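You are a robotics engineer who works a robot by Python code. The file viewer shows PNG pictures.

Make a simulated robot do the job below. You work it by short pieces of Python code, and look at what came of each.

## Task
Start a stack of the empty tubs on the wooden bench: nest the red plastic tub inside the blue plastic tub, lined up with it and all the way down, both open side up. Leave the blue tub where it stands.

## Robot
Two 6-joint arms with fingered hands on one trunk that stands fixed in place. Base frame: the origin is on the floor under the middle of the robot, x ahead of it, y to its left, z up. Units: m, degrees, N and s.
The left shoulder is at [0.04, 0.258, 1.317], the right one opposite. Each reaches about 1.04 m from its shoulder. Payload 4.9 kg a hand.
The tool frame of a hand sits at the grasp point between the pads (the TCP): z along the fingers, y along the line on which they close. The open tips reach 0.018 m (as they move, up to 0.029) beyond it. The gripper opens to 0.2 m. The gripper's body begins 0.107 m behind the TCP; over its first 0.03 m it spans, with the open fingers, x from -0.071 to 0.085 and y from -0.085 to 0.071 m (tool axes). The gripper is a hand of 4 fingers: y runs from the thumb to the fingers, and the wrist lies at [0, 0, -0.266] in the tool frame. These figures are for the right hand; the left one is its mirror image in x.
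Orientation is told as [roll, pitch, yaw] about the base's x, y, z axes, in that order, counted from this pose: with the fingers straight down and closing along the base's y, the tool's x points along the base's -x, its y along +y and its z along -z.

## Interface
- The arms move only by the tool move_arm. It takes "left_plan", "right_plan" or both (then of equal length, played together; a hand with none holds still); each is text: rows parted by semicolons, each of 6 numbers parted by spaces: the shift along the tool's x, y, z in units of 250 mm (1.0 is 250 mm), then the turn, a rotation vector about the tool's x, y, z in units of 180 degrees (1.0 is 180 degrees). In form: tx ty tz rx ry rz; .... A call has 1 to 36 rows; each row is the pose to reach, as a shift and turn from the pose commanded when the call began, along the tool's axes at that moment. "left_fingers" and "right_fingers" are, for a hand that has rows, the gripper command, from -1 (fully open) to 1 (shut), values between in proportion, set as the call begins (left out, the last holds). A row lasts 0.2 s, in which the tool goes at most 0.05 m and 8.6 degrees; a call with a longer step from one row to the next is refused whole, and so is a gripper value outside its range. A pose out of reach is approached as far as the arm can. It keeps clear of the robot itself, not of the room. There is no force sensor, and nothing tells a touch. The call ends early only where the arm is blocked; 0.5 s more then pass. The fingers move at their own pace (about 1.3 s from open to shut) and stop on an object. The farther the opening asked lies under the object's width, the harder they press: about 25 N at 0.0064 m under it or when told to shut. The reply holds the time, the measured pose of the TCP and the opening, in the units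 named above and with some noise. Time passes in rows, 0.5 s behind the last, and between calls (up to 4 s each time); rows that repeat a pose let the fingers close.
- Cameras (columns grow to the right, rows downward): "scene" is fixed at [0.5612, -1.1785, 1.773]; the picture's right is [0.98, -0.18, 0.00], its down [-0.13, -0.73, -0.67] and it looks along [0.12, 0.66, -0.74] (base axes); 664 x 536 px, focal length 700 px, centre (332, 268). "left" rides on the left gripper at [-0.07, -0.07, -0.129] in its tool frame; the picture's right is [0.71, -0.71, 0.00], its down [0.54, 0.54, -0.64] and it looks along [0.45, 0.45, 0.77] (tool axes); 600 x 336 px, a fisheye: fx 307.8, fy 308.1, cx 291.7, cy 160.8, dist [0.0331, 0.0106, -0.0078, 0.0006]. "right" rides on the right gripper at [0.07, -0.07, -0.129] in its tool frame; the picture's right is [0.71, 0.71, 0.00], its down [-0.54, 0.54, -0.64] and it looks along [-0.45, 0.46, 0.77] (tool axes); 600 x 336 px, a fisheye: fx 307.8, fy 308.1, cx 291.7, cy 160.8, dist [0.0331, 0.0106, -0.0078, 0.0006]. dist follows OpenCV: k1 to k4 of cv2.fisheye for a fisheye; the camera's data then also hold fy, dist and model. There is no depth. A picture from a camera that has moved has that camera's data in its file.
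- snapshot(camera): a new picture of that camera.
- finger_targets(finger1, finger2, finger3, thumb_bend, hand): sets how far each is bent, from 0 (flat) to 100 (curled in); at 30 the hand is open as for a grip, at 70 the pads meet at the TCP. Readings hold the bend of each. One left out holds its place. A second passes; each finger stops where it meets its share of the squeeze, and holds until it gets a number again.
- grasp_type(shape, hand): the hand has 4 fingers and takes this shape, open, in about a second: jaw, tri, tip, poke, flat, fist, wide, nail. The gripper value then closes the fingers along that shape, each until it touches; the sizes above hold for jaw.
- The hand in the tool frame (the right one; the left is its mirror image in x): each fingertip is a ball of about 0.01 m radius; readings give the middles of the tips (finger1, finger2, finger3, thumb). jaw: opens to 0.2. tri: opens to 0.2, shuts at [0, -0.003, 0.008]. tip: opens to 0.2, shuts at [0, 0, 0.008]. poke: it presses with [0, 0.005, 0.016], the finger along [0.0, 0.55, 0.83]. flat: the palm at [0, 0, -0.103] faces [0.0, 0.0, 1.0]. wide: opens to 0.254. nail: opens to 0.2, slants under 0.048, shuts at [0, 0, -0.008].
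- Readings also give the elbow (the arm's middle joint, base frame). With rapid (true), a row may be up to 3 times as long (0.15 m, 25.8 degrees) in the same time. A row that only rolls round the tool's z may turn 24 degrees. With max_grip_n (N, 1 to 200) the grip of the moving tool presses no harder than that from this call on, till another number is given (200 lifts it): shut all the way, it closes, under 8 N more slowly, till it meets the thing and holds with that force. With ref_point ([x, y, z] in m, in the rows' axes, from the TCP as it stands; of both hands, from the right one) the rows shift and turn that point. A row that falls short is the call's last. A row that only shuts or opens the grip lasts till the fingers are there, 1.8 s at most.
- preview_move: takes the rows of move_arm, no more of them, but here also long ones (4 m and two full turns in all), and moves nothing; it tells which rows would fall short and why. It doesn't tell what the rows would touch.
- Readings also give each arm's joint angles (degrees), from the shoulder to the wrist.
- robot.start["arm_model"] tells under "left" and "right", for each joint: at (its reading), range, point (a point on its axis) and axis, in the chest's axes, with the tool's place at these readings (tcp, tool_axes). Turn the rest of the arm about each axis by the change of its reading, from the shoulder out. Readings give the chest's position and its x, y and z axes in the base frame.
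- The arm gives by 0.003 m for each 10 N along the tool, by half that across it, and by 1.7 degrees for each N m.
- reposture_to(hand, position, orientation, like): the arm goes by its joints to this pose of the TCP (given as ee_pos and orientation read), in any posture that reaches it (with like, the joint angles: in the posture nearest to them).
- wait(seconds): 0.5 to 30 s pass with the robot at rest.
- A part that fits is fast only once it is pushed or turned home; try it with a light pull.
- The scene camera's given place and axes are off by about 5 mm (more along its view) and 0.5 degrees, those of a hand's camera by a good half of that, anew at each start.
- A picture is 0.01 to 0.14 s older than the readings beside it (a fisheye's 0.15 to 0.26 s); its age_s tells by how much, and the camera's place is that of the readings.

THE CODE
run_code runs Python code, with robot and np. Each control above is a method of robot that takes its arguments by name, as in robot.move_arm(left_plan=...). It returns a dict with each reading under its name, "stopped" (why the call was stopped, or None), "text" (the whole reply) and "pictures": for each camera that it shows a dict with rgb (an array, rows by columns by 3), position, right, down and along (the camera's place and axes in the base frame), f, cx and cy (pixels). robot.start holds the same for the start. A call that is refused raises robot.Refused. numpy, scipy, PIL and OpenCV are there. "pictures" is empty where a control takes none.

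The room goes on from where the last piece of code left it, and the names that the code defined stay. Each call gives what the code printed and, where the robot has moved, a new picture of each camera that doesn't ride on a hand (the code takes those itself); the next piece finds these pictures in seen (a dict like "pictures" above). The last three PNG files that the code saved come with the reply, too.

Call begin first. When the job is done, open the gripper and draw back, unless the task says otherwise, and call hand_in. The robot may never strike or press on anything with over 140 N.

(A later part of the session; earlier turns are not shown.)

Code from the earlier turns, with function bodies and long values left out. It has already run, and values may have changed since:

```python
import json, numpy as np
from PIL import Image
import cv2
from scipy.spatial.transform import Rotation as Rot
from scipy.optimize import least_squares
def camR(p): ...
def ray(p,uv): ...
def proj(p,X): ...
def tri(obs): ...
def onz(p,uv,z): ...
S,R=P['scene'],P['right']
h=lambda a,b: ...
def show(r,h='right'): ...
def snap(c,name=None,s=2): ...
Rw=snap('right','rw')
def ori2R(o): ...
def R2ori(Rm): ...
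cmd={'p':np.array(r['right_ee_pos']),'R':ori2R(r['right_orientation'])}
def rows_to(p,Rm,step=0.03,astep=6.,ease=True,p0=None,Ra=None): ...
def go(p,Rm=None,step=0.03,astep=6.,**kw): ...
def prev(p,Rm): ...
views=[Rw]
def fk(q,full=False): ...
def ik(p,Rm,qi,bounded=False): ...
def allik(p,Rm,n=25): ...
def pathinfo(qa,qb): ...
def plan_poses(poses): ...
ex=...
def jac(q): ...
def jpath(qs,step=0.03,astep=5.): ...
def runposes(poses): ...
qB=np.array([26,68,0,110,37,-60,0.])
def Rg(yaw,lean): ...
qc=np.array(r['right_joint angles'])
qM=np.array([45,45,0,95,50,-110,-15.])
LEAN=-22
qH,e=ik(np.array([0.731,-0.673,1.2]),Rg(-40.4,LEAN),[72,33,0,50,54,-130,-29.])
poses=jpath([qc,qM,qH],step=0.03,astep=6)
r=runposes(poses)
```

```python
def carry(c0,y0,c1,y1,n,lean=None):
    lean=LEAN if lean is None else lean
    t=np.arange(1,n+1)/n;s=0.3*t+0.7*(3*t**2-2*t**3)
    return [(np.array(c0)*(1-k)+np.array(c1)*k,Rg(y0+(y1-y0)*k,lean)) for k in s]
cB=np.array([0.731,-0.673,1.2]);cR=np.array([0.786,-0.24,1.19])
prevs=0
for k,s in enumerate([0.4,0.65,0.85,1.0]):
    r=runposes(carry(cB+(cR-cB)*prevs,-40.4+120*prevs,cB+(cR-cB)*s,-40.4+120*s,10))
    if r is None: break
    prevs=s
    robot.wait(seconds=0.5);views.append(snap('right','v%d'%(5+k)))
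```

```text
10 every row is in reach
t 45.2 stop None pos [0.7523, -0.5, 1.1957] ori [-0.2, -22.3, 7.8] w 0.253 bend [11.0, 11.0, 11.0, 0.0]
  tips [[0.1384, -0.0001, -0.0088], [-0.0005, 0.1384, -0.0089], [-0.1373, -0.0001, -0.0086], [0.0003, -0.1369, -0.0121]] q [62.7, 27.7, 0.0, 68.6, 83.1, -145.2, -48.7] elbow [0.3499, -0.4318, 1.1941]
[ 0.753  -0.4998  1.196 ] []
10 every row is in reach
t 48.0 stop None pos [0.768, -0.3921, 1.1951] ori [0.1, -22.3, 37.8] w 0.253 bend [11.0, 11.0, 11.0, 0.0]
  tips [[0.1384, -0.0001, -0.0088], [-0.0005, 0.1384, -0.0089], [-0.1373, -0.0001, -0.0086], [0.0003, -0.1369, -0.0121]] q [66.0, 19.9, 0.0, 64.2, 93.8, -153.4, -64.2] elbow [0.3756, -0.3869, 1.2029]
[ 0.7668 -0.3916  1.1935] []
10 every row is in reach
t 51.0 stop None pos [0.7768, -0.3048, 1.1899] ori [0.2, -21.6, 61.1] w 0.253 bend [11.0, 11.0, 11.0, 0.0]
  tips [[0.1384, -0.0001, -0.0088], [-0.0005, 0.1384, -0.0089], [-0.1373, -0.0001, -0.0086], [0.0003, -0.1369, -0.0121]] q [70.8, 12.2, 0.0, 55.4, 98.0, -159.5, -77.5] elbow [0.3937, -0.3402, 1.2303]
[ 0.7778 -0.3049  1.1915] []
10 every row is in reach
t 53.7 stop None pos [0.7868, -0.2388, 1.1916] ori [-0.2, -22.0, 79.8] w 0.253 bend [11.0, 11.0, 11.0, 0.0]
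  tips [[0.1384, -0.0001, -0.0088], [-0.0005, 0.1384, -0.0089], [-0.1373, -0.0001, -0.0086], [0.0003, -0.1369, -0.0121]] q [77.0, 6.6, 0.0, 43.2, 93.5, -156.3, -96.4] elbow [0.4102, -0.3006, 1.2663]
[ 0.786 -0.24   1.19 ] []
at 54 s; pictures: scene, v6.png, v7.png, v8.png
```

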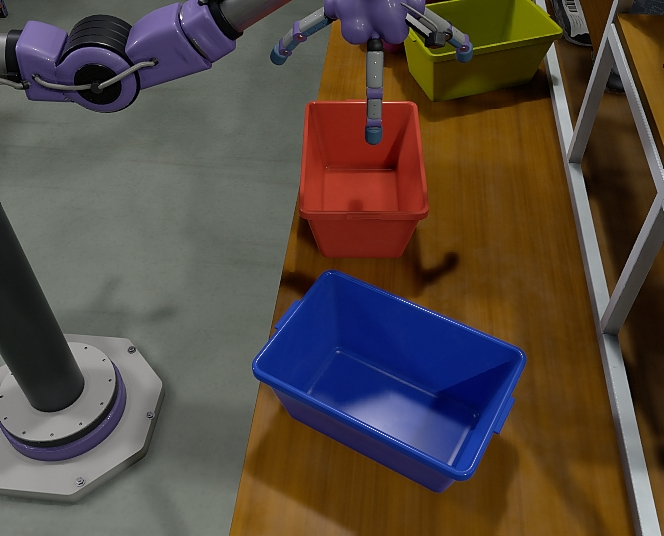

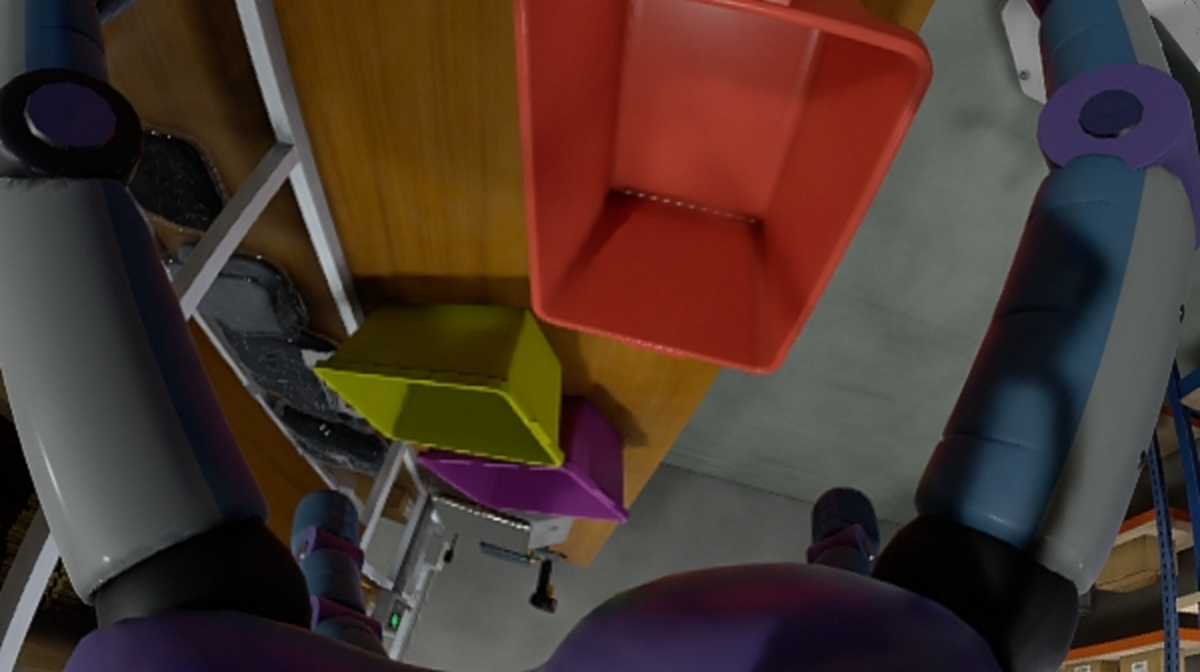

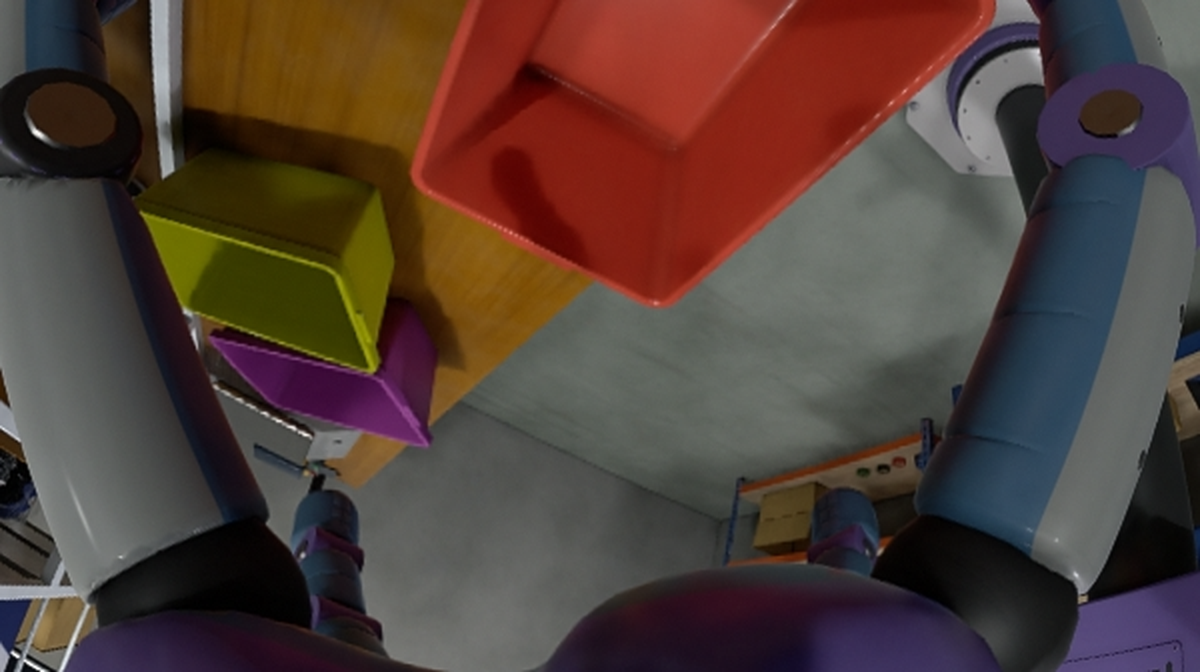

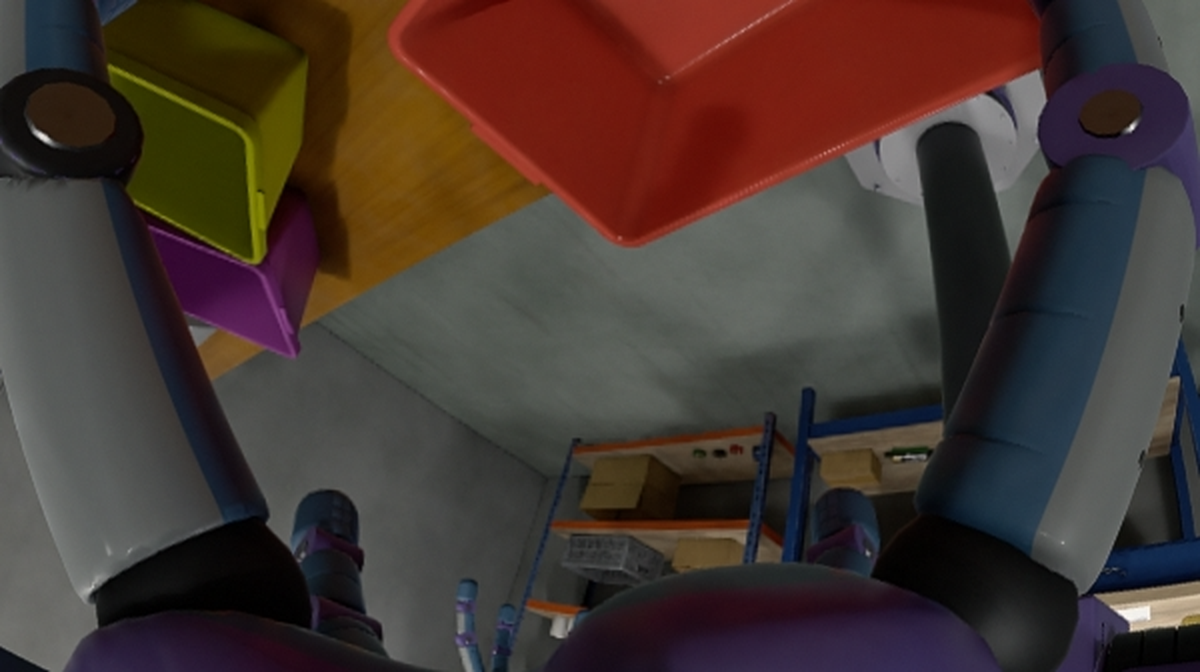

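```python
from scipy import ndimage as ndi
from scipy.spatial import ConvexHull
def mask(rgb,col):
    a=cv2.GaussianBlur(rgb.astype(np.float32),(0,0),0.7)+2
    Rr,G,B=a[...,0],a[...,1],a[...,2]
    if col=='red': m=(G/Rr<0.44)&(B/Rr<0.5)&(Rr>35)&(B/G>0.45)
    else: m=(Rr/B<0.42)&(G/B<0.52)&(B>25)
    m=ndi.binary_closing(np.pad(m,3,'edge'),iterations=2)[3:-3,3:-3]
    l,n=ndi.label(m)
    if n==0: return m
    sz=ndi.sum(m,l,range(1,n+1));m=l==(1+np.argmax(sz))
    return ndi.binary_fill_holes(m)
def handmask(rgb):
    m=np.zeros(rgb.shape[:2],np.uint8)
    for poly in [[(0,0),(62,0),(78,80),(140,255),(165,240),(190,250),(195,320),(270,320),(300,282),(400,272),(400,240),(450,240),(482,150),(510,60),(510,0),(600,0),(600,336),(0,336)]]:
        cv2.fillPoly(m,[np.array(poly)],1)
    return m>0
def contour(p,col,excl=None,step=3):
    rgb=p['rgb'];m=mask(rgb,col)
    if m.sum()<1500: return np.zeros((0,2))
    c=max(cv2.findContours(m.astype(np.uint8),cv2.RETR_EXTERNAL,cv2.CHAIN_APPROX_NONE)[0],key=len)[:,0].astype(float)
    cs=ndi.gaussian_filter1d(c,2.5,axis=0,mode='wrap');t=np.roll(cs,-1,0)-np.roll(cs,1,0);t/=np.linalg.norm(t,axis=1)[:,None]+1e-9
    nr=np.c_[t[:,1],-t[:,0]]
    if ndi.map_coordinates(m.astype(float),(cs+3*nr).T[::-1],order=1).mean()>0.5: nr=-nr
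    H,W=m.shape;out=[];ss=np.linspace(-3,3.5,27);a=rgb.astype(float)
    ch=(a+3)/(a+3).sum(2,keepdims=True)
    for x,n in zip(cs[::step],nr[::step]):
        if not(5<x[0]<W-6 and 5<x[1]<H-6): continue
        if excl is not None and excl[int(x[1]),int(x[0])]: continue
        L=x+np.outer(ss,n);v=np.stack([ndi.map_coordinates(a[...,k],L.T[::-1],order=1) for k in range(3)],1)
        ci,co=v[:3].mean(0),v[-3:].mean(0);d=co-ci
        # drop brightness: use the part of the colour across the inner colour
        u=ci/np.linalg.norm(ci);d2=d-(d@u)*u*0.7
        if np.linalg.norm(d2)<10: continue
        f=np.clip((v-ci)@d2/(d@d2),0,1)
        out.append(x+n*(ss[-1]-f.mean()*(ss[-1]-ss[0])))
    return np.array(out)
def rrect(L,W,rad,z,n=7,ne=6):
    P_=[]
    cs=[(L/2-rad,W/2-rad),(-L/2+rad,W/2-rad),(-L/2+rad,-W/2+rad),(L/2-rad,-W/2+rad)]
    for k,(a,b) in enumerate(cs):
        for th in np.linspace(0,np.pi/2,n)+k*np.pi/2: P_.append((a+rad*np.cos(th),b+rad*np.sin(th),z))
    P_=np.array(P_);out=[]
    for k in range(4):
        out+=list(P_[k*n:(k+1)*n]);a,b=P_[(k+1)*n-1],P_[((k+1)*n)%(4*n)]
        out+=[a+(b-a)*s for s in np.linspace(0,1,ne+2)[1:-1]]
    return np.array(out)
# shape: L W rc hl Lb Wb rb H e wt pt zt1 zt2 ; origin: centre of rim top
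def parts(sh):
    L,W,rc,hl,Lb,Wb,rb,H,e,wt,pt,z1,z2=sh
    lip=np.r_[rrect(L,W,rc,-0.001),rrect(L-0.003,W-0.003,rc,0),rrect(L,W,rc,-hl)]
    body=np.r_[rrect(L-2*e,W-2*e,rb,-0.002),rrect(Lb,Wb,rb,-H+0.003),rrect(Lb-0.006,Wb-0.006,rb,-H)]
    tabs=[np.array([(s*x,y,z) for x in(L/2-0.003,L/2+pt) for y in(-wt/2,wt/2) for z in(-z1,-z2)]) for s in(1,-1)]
    return [lip,body]+tabs
def place(X,pose):
    return X@Rot.from_euler('xyz',[pose[4] if len(pose)>4 else 0,pose[5] if len(pose)>4 else 0,pose[3]],degrees=True).as_matrix().T+np.array(pose[:3])
def adj(p,d):
    q=dict(p);C=camR(p);q['position']=p['position']+C.T@d[:3]
    C2=Rot.from_rotvec(np.radians(d[3:6])).as_matrix()@C;q['right'],q['down'],q['along']=C2;return q
def sres(p,uv,PP,pose):
    # work in a pinhole plane facing the tub; residual in about-pixels
    D=uv@camR(p); ax=np.array(pose[:3])-p['position'];ax/=np.linalg.norm(ax)
    ex=np.cross(ax,[0.3,0.1,0.9]);ex/=np.linalg.norm(ex);ey=np.cross(ax,ex)
    best=None
    for X in PP:
        V=place(X,pose)-p['position'];xy=np.c_[V@ex,V@ey]/(V@ax)[:,None]
        hv=ConvexHull(xy).vertices;A=V[hv];N=np.cross(np.roll(A,-1,0),A);N/=np.linalg.norm(N,axis=1)[:,None]+1e-15
        d=(D@N.T).max(1);best=d if best is None else np.minimum(best,d)
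    return best*p['f']
def camrays(p,uv): return np.array([camR(p)@ray(p,x) for x in uv])
HM=handmask(Rw['rgb']);OBS=[]
for i,p in enumerate([S]+views):
    for col in['red','blue']:
        uv=contour(p,col,None if i==0 else HM)
        if len(uv)>20: OBS.append((i,p,col,uv,camrays(p,uv)))
print([(o[0],o[2],len(o[3])) for o in OBS])
sh0=np.array([0.305,0.205,0.015,0.013,0.235,0.14,0.012,0.145,0.008,0.058,0.01,0.003,0.006])
x0=np.r_[sh0,0.786,-0.24,79.6,0.731,-0.673,-40.4,1.006,np.zeros(12),np.zeros(6*len(views))]
def unpack(x): return x[:13],[x[13],x[14],x[19],x[15]],[x[16],x[17],x[19],x[18]],x[20:26],x[26:32],x[32:].reshape(-1,6)
def resid(x):
    sh,pr,pb,ds,dh,dv=unpack(x);PP=parts(sh);out=[]
    for i,p,col,uv,rays in OBS:
        out.append(0.5*sres(adj(p,ds if i==0 else dh+dv[i-1]),rays,PP,pr if col=='red' else pb))
    out+=[(sh-sh0)/0.01,ds/np.r_[.004,.004,.006,.4,.4,.4],dh/np.r_[.002,.002,.003,.25,.25,.25],(dv/np.r_[.0005,.0005,.0005,.1,.1,.1]).ravel()]
    return np.concatenate(out)
import time;t0=time.time()
xs=np.r_[np.ones(13)*.001,.001,.001,.2,.001,.001,.2,.001,np.tile([.001,.001,.001,.1,.1,.1],2+len(views))]
sol=least_squares(resid,x0,x_scale=xs,loss='soft_l1',f_scale=0.7,max_nfev=15,diff_step=None)
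sh,pr,pb,ds,dh,dv=unpack(sol.x);print(time.time()-t0,sh,np.array(pr),np.array(pb),ds,dh,np.median(np.abs(sol.fun))*2,sep='\n')
```

```text
[(0, 'red', 163), (0, 'blue', 217), (1, 'red', 110), (1, 'blue', 116), (2, 'red', 65), (2, 'blue', 202), (3, 'red', 90), (3, 'blue', 164), (4, 'blue', 111), (5, 'red', 141), (6, 'red', 160), (7, 'red', 138), (8, 'red', 115)]
19.341769218444824
[ 0.3089  0.2058  0.0193  0.0085  0.2339  0.1067  0.0046  0.1359  0.008
  0.0574  0.0068  0.0015 -0.    ]
[ 0.7741 -0.244   1.0168 78.8762]
[  0.7231  -0.6693   1.0168 -40.7702]
[ 0.0017 -0.0036 -0.0005 -0.2093  0.536  -0.3026]
[ 0.0016 -0.0012  0.0018  0.059  -0.0538 -0.302 ]
0.5681204208907561
at 54 s; pictures: none, as the robot has not moved
```

```python
def overlay(p,items,s=3,pts=None,crop=None):
    im=cv2.resize(np.clip(p['rgb'].astype(float)*1.25,0,255).astype(np.uint8),None,fx=s,fy=s,interpolation=cv2.INTER_CUBIC)
    for sh_,pose in items:
        L,W,rc,hl,Lb,Wb,rb,H,e,wt,pt,z1,z2=sh_
        for X,c in[(rrect(L,W,rc,0),(0,255,0)),(rrect(L,W,rc,-hl),(0,255,255)),(rrect(Lb,Wb,rb,-H),(255,255,0))]:
            uv=(proj(p,place(X,pose))+0.5)*s-0.5;cv2.polylines(im,[np.round(uv*8).astype(np.int32)],True,c,1,cv2.LINE_AA,3)
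    if pts is not None:
        for u in (pts+0.5)*s-0.5: cv2.circle(im,(int(u[0]),int(u[1])),1,(255,255,255),-1)
    if crop: im=im[crop[1]*s:crop[3]*s,crop[0]*s:crop[2]*s]
    return im
def pts_of(i): return np.concatenate([o[3] for o in OBS if o[0]==i])
Image.fromarray(overlay(adj(S,ds),[(sh,pr),(sh,pb)],3,pts_of(0),(230,80,560,510))).save('o0.png')
ims=[overlay(adj(views[i-1],dh+dv[i-1]),[(sh,pr),(sh,pb)],2,pts_of(i)) for i in range(1,9)]
Image.fromarray(np.vstack(ims[:3])).save('o1.png');Image.fromarray(np.vstack([ims[4],ims[5],ims[7]])).save('o2.png')
```

```text
at 54 s; pictures: o0.png
```

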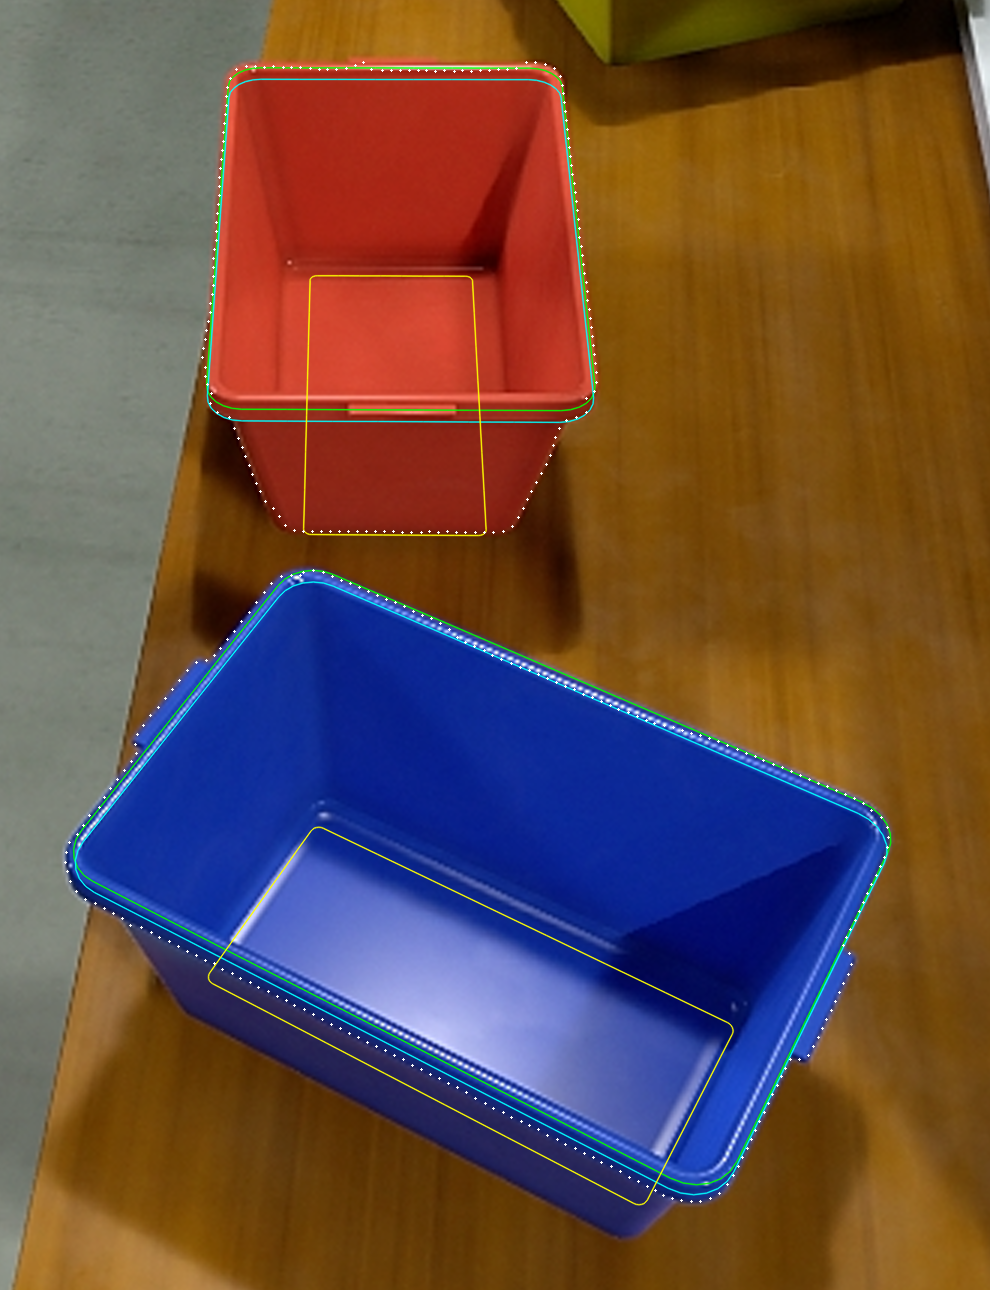

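```python
def mask(rgb,col,excl=None):
    a=cv2.GaussianBlur(rgb.astype(np.float32),(0,0),0.6)+2
    Rr,G,B=a[...,0],a[...,1],a[...,2]
    if col=='red': m=(G/Rr<0.56)&(B/Rr<0.58)&(Rr>35)&(B/G>0.58)
    else: m=(B/Rr>1.1)&(B/G>1.4)&(B>20)
    if excl is not None: m&=~ndi.binary_erosion(np.pad(excl,5,'edge'),iterations=4)[5:-5,5:-5]
    m=ndi.binary_closing(np.pad(m,3,'edge'),iterations=2)[3:-3,3:-3]
    l,n=ndi.label(m)
    if n==0: return m
    sz=ndi.sum(m,l,range(1,n+1));m=l==(1+np.argmax(sz))
    return ndi.binary_fill_holes(m)
def contour(p,col,excl=None,step=3):
    rgb=p['rgb'];m=mask(rgb,col,excl)
    if m.sum()<3000: return np.zeros((0,2))
    c=max(cv2.findContours(m.astype(np.uint8),cv2.RETR_EXTERNAL,cv2.CHAIN_APPROX_NONE)[0],key=len)[:,0].astype(float)
    cs=ndi.gaussian_filter1d(c,2.0,axis=0,mode='wrap');t=np.roll(cs,-1,0)-np.roll(cs,1,0);t/=np.linalg.norm(t,axis=1)[:,None]+1e-9
    nr=np.c_[t[:,1],-t[:,0]]
    if ndi.map_coordinates(m.astype(float),(cs+3*nr).T[::-1],order=1).mean()>0.5: nr=-nr
    H,W=m.shape;out=[];ss=np.linspace(-2.5,3.5,25);a=rgb.astype(float)
    w=np.array([1,-1.55,0.55]) if col=='red' else np.array([-0.5,-0.5,1])
    sc=a@w
    for x,n in zip(cs[::step],nr[::step]):
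        if not(5<x[0]<W-6 and 5<x[1]<H-6): continue
        if excl is not None and excl[int(x[1]),int(x[0])]: continue
        L=x+np.outer(ss,n);v=ndi.map_coordinates(sc,L.T[::-1],order=1)
        ci,co=v[:3].mean(0),v[-3:].mean(0)
        if ci-co<15: continue
        f=np.clip((v-ci)/(co-ci),0,1)
        out.append(x+n*(ss[-1]-f.mean()*(ss[-1]-ss[0])))
    return np.array(out)
OBS=[]
for i,p in enumerate([S]+views):
    for col in['red','blue']:
        if i==0:
            ex=np.zeros(p['rgb'].shape[:2],bool);ex[:230,:240]=True;ex[:70]=True
        uv=contour(p,col,ex if i==0 else HM)
        if col=='blue' and i>=6: continue
        if len(uv)>20: OBS.append((i,p,col,uv,camrays(p,uv)))
print([(o[0],o[2],len(o[3])) for o in OBS])
sol=least_squares(resid,x0,x_scale=xs,loss='soft_l1',f_scale=0.5,max_nfev=20)
sh,pr,pb,ds,dh,dv=unpack(sol.x);print(sh,np.array(pr),np.array(pb),ds,dh,np.median(np.abs(sol.fun))*2,sep='\n')
Image.fromarray(overlay(adj(S,ds),[(sh,pr),(sh,pb)],3,pts_of(0),(230,80,560,510))).save('o0.png')
ims=[overlay(adj(views[i-1],dh+dv[i-1]),[(sh,pr),(sh,pb)],2,pts_of(i),(80,0,540,280)) for i in range(1,9)]
Image.fromarray(np.vstack([ims[0],ims[2]])).save('o1.png');Image.fromarray(np.vstack([ims[4],ims[5]])).save('o2.png')
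```

```text
[(0, 'red', 158), (0, 'blue', 221), (1, 'red', 95), (1, 'blue', 114), (2, 'red', 23), (2, 'blue', 193), (3, 'red', 64), (3, 'blue', 172), (4, 'blue', 112), (5, 'red', 105), (6, 'red', 156), (7, 'red', 127), (8, 'red', 113)]
[0.3043 0.2041 0.019  0.0126 0.2353 0.137  0.0104 0.1382 0.0072 0.0541
 0.0072 0.0029 0.0093]
[ 0.7761 -0.2445  1.0234 78.7695]
[  0.7198  -0.6694   1.0234 -40.616 ]
[-0.0059  0.0023  0.0168 -0.617   0.0497 -0.3804]
[-0.0001  0.001   0.0006 -0.0667 -0.0179 -0.283 ]
0.145553836436525
at 54 s; pictures: o0.png, o1.png, o2.png
```

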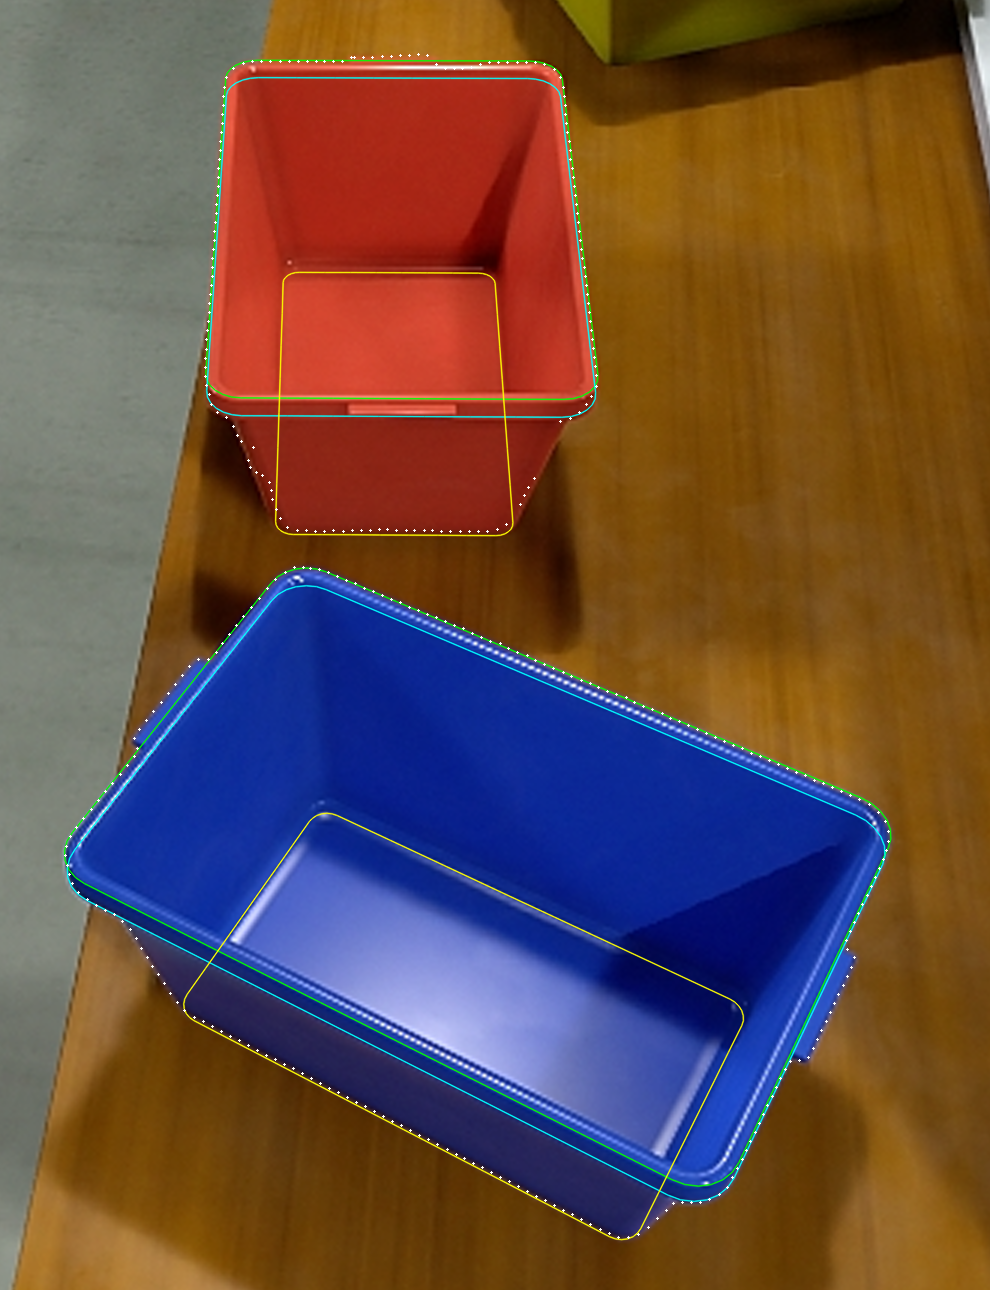

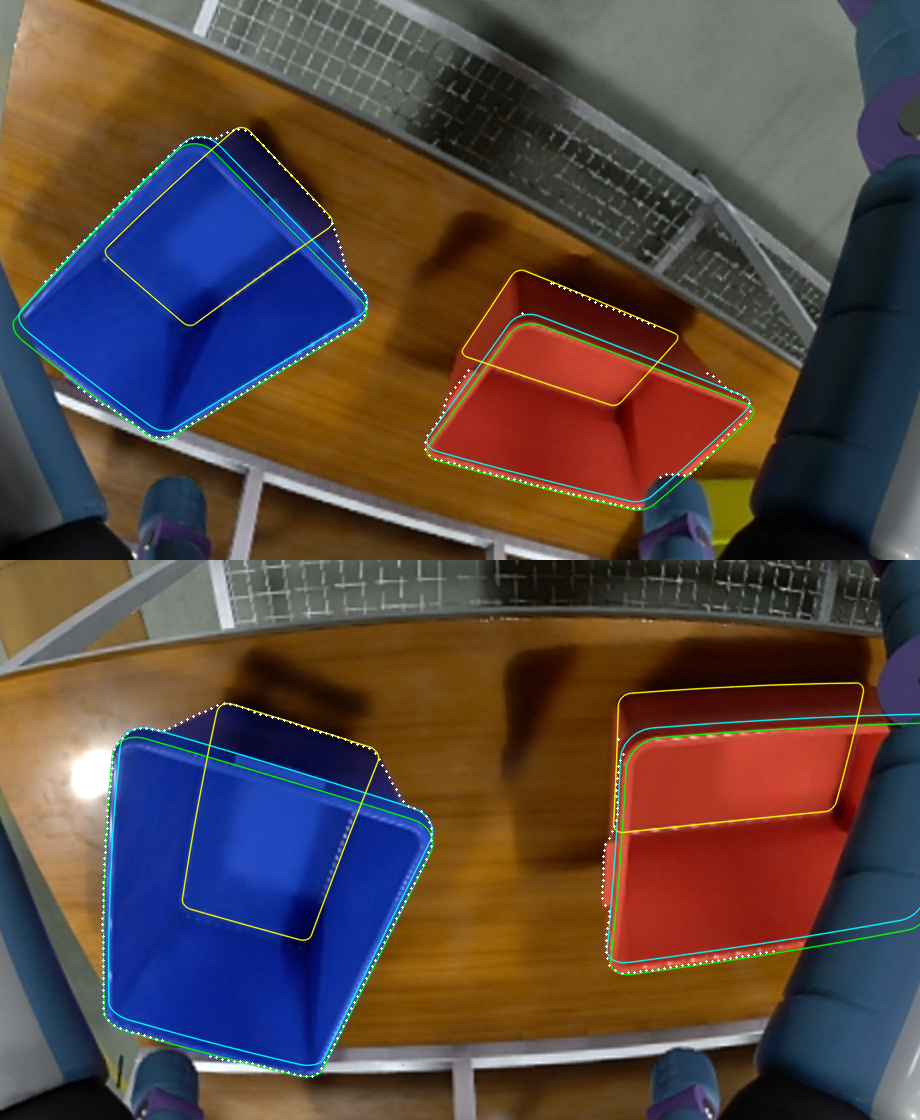

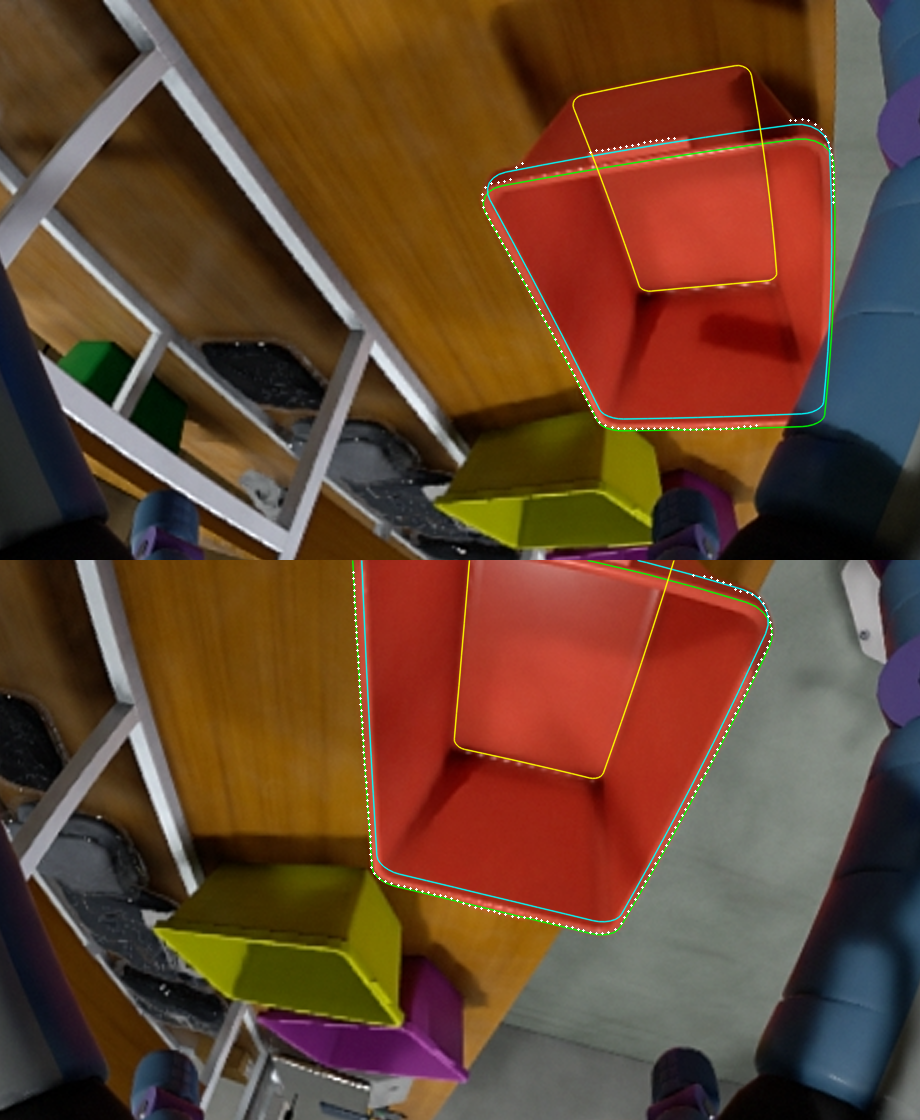

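```python
r=robot.finger_targets(finger1=45,finger2=8,finger3=45,thumb_bend=0,hand='right');show(r)
def tcp_for(pose,depth,lean=None):
    Rm=Rg(pose[3],LEAN if lean is None else lean)
    return np.array(pose[:3])-[0,0,depth]-0.005*Rm[:,2],Rm
pG,RG=tcp_for(pr,0.011);print(pG)
r=go(pG+[0,0,0.06],RG,step=0.02)
robot.wait(seconds=0.5);views.append(snap('right'));S2=snap('scene')
def tipsW(r): return np.array(r['right_fingertips'])@ori2R(r['right_orientation']).T+r['right_ee_pos']
print(tipsW(r))
p=adj(S2,ds)
Image.fromarray(overlay(p,[(sh,pr)],4,proj(p,tipsW(r)),(240,20,490,280))).save('a.png')
p=adj(views[-1],dh)
Image.fromarray(overlay(p,[(sh,pr)],2,proj(p,tipsW(r)))).save('b.png')
```

```text
t 55.5 stop None pos [0.7857, -0.2407, 1.1908] ori [-0.2, -22.0, 79.7] w 0.156 bend [36.0, 5.0, 36.0, 0.0]
  tips [[0.0934, -0.0003, 0.0104], [-0.0002, 0.1402, -0.0098], [-0.0928, -0.0005, 0.0103], [0.0, -0.1403, -0.0126]] q [76.9, 6.7, 0.0, 43.3, 93.5, -156.3, -96.3] elbow [0.4062, -0.3002, 1.2658]
[ 0.7757 -0.2464  1.017 ]
err [-0.0012 -0.0003  0.0007] [0.02 0.09 0.17]
t 57.6 stop None pos [0.7745, -0.2467, 1.0777] ori [0.1, -22.0, 78.9] w 0.145 bend [45.0, 5.0, 45.0, 0.0]
  tips [[0.0716, -0.0001, 0.0081], [-0.0002, 0.1402, -0.0098], [-0.0716, -0.0007, 0.0075], [-0.001, -0.1406, -0.0128]] q [63.3, 7.7, 0.0, 52.2, 86.0, -146.0, -106.1] elbow [0.3856, -0.3083, 1.1798]
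[[ 0.7624 -0.3089  1.0434]
 [ 0.6363 -0.2232  1.0871]
 [ 0.7885 -0.1789  1.0976]
 [ 0.9118 -0.2775  1.0897]]
at 58 s; pictures: scene, a.png, b.png
```

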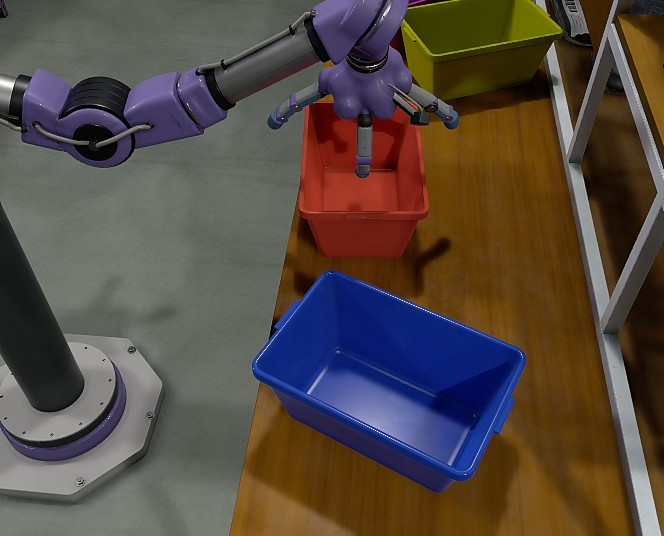

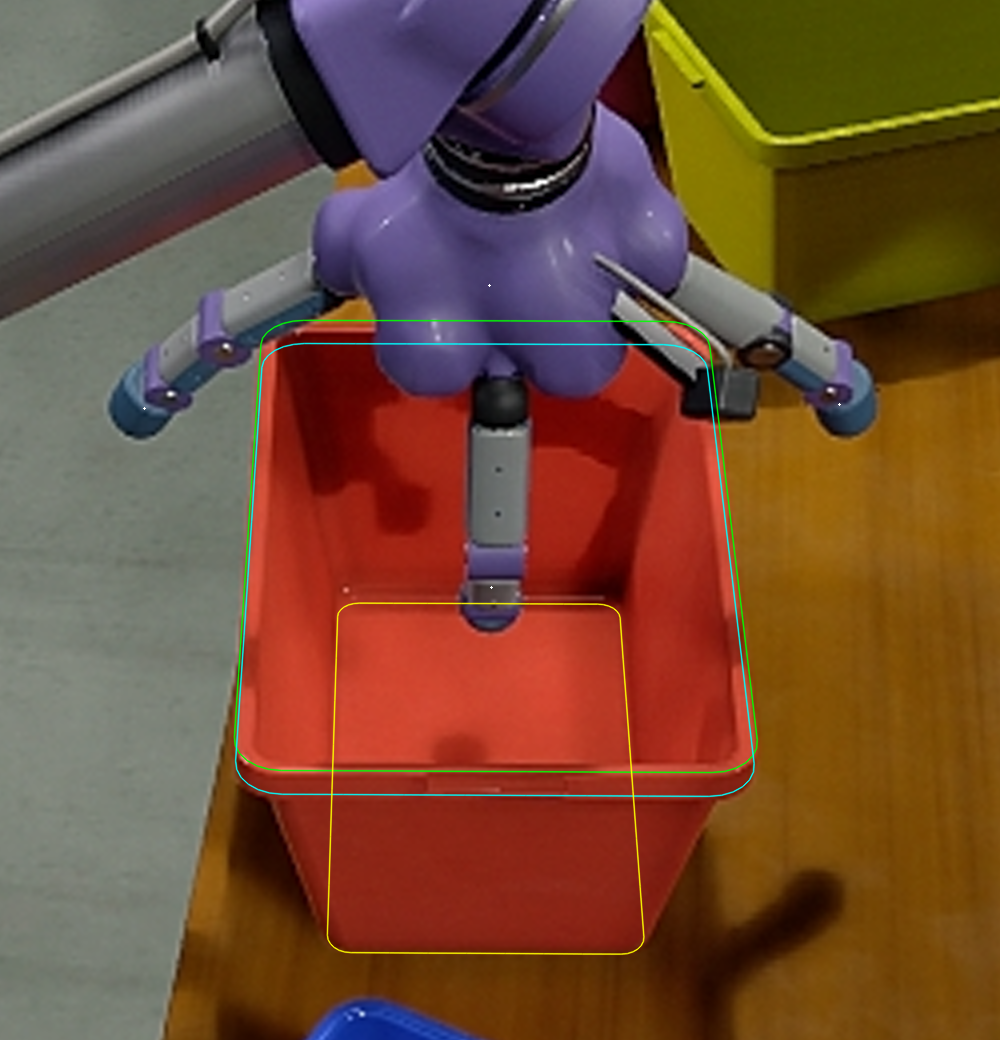

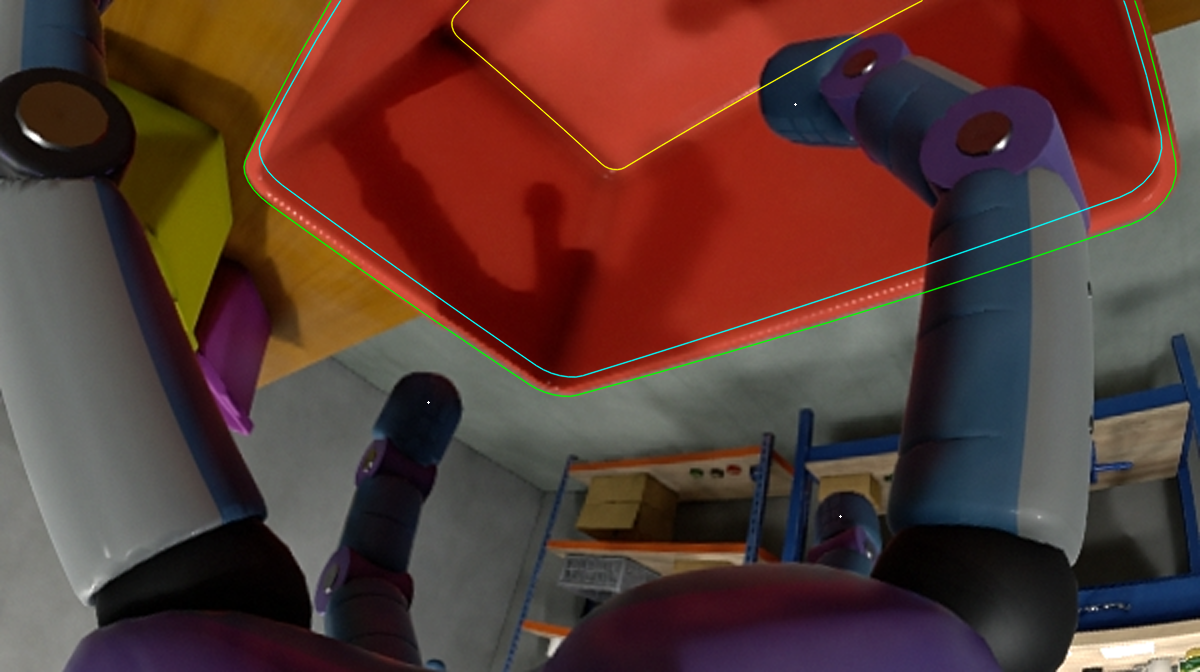

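```python
r=go(pG+[0.0005,0,0],RG,step=0.015)
r=robot.finger_targets(finger2=21,thumb_bend=21,hand='right');show(r)
r=robot.wait(seconds=0.5);show(r);print(tipsW(r))
def look(items,r,crop=(240,20,490,280),s=4):
    global Sx,Hx
    Hx=snap('right');Sx=snap('scene')
    p=adj(Sx,ds);Image.fromarray(overlay(p,items,s,proj(p,tipsW(r)),crop)).save('a.png')
    p=adj(Hx,dh);Image.fromarray(overlay(p,items,2,proj(p,tipsW(r)))).save('b.png')
look([(sh,pr)],r)
```

```text
err [-0.0018 -0.0002 -0.0017] [-0.04  0.29  0.24]
t 59.7 stop None pos [0.7744, -0.2466, 1.0153] ori [0.3, -21.9, 78.9] w 0.145 bend [45.0, 5.0, 45.0, 0.0]
  tips [[0.0716, -0.0001, 0.0081], [-0.0002, 0.1402, -0.0098], [-0.0716, -0.0007, 0.0075], [-0.001, -0.1406, -0.0128]] q [58.9, 7.7, 0.0, 51.3, 78.3, -136.1, -115.6] elbow [0.3721, -0.3062, 1.1544]
t 60.9 stop None pos [0.7744, -0.2466, 1.0155] ori [0.1, -22.0, 79.0] w 0.1297 bend [45.0, 21.0, 45.0, 31.0]
  tips [[0.0716, -0.0001, 0.0081], [0.0, 0.1239, 0.0012], [-0.0716, -0.0007, 0.0075], [-0.0004, -0.1244, 0.0012]] q [58.9, 7.7, 0.0, 51.3, 78.2, -136.1, -115.6] elbow [0.3721, -0.3062, 1.1544]
t 61.4 stop None pos [0.7744, -0.2467, 1.0155] ori [0.1, -22.0, 79.0] w 0.1301 bend [45.0, 21.0, 45.0, 22.0]
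  tips [[0.0716, -0.0001, 0.0081], [0.0, 0.1239, 0.0012], [-0.0716, -0.0007, 0.0075], [0.0002, -0.126, 0.0002]] q [58.9, 7.7, 0.0, 51.3, 78.2, -136.1, -115.6] elbow [0.3721, -0.3062, 1.1544]
[[ 0.7624 -0.3089  0.9812]
 [ 0.6528 -0.2227  1.0146]
 [ 0.7883 -0.1789  1.0354]
 [ 0.8981 -0.2708  1.015 ]]
at 61 s; pictures: scene, a.png, b.png
```

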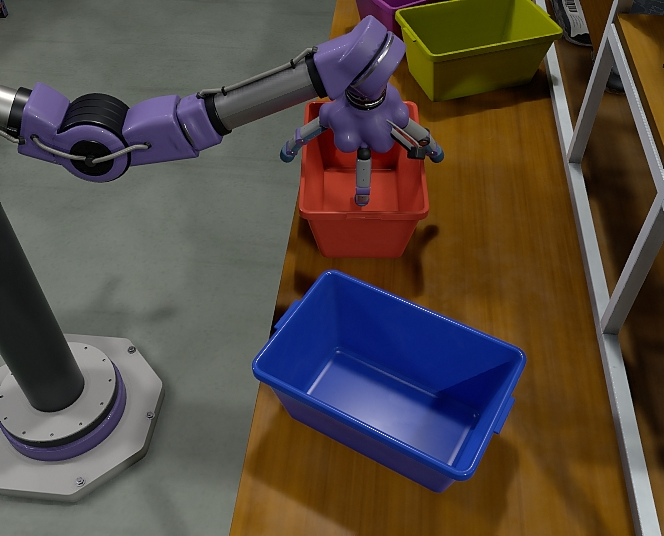

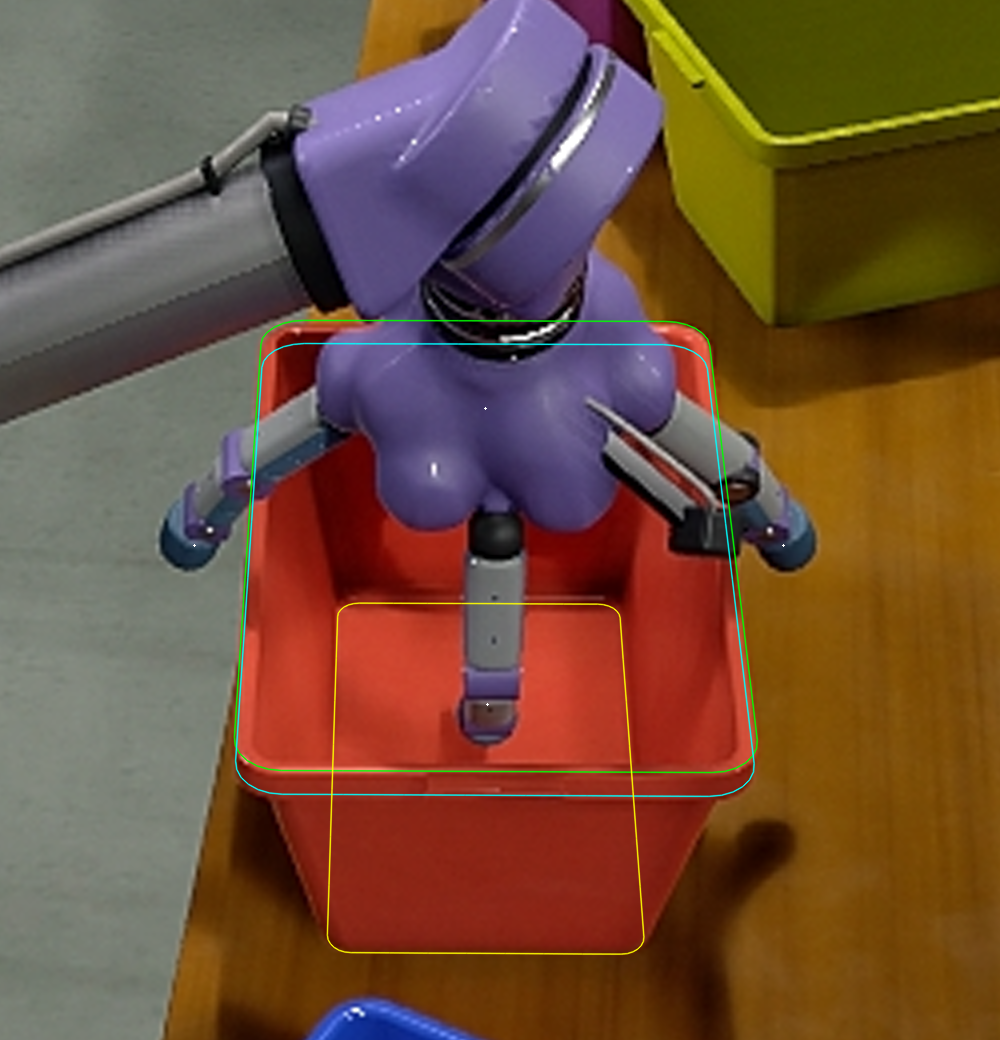

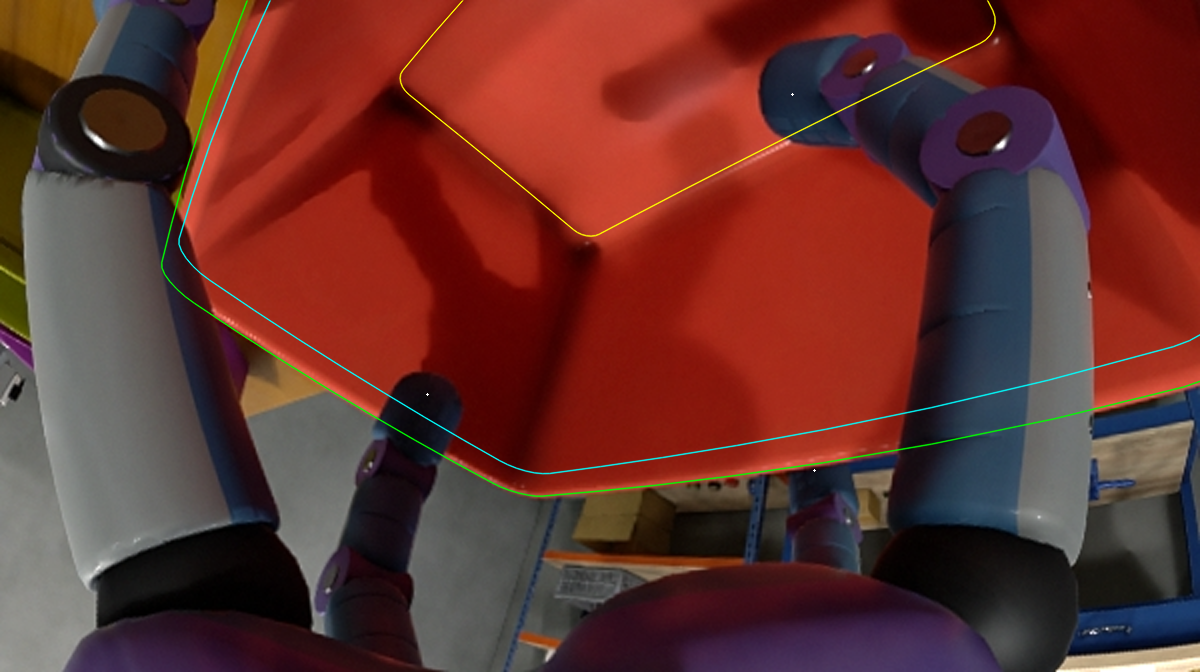

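```python
r=go(cmd['p']+[0.001,0,0.002],RG,max_grip_n=20)
r=robot.finger_targets(finger2=38,thumb_bend=38,hand='right');show(r)
r=robot.wait(seconds=1.0);show(r);print(tipsW(r))
rG=r
look([(sh,pr)],r)
```

```text
err [-0.0013 -0.001  -0.0004] [-0.    0.    0.23]
t 61.9 stop None pos [0.7759, -0.2474, 1.0186] ori [0.0, -22.0, 79.0] w 0.1307 bend [45.0, 21.0, 45.0, 31.0]
  tips [[0.0716, -0.0001, 0.0081], [0.0, 0.1239, 0.0012], [-0.0716, -0.0007, 0.0075], [-0.0002, -0.1258, -0.0002]] q [59.3, 7.7, 0.0, 50.9, 78.2, -136.1, -115.6] elbow [0.372, -0.3073, 1.154]
t 63.0 stop None pos [0.7759, -0.2473, 1.0188] ori [0.1, -21.9, 79.0] w 0.1188 bend [45.0, 29.0, 45.0, 33.0]
  tips [[0.0716, -0.0001, 0.0081], [-0.0003, 0.1105, 0.0068], [-0.0716, -0.0007, 0.0075], [0.0, -0.1138, 0.0061]] q [59.3, 7.6, 0.0, 51.0, 78.2, -136.1, -115.6] elbow [0.372, -0.3073, 1.154]
t 64.0 stop None pos [0.7761, -0.2473, 1.0186] ori [0.0, -21.9, 79.0] w 0.1186 bend [45.0, 29.0, 45.0, 33.0]
  tips [[0.0716, -0.0001, 0.0081], [0.0006, 0.1116, 0.0062], [-0.0716, -0.0007, 0.0075], [0.0004, -0.1113, 0.0063]] q [59.2, 7.6, 0.0, 51.2, 78.1, -136.0, -115.7] elbow [0.3776, -0.3084, 1.1551]
[[ 0.7641 -0.3096  0.9844]
 [ 0.6669 -0.2243  1.0126]
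 [ 0.79   -0.1795  1.0383]
 [ 0.8857 -0.2666  1.0126]]
at 64 s; pictures: scene, a.png, b.png
```

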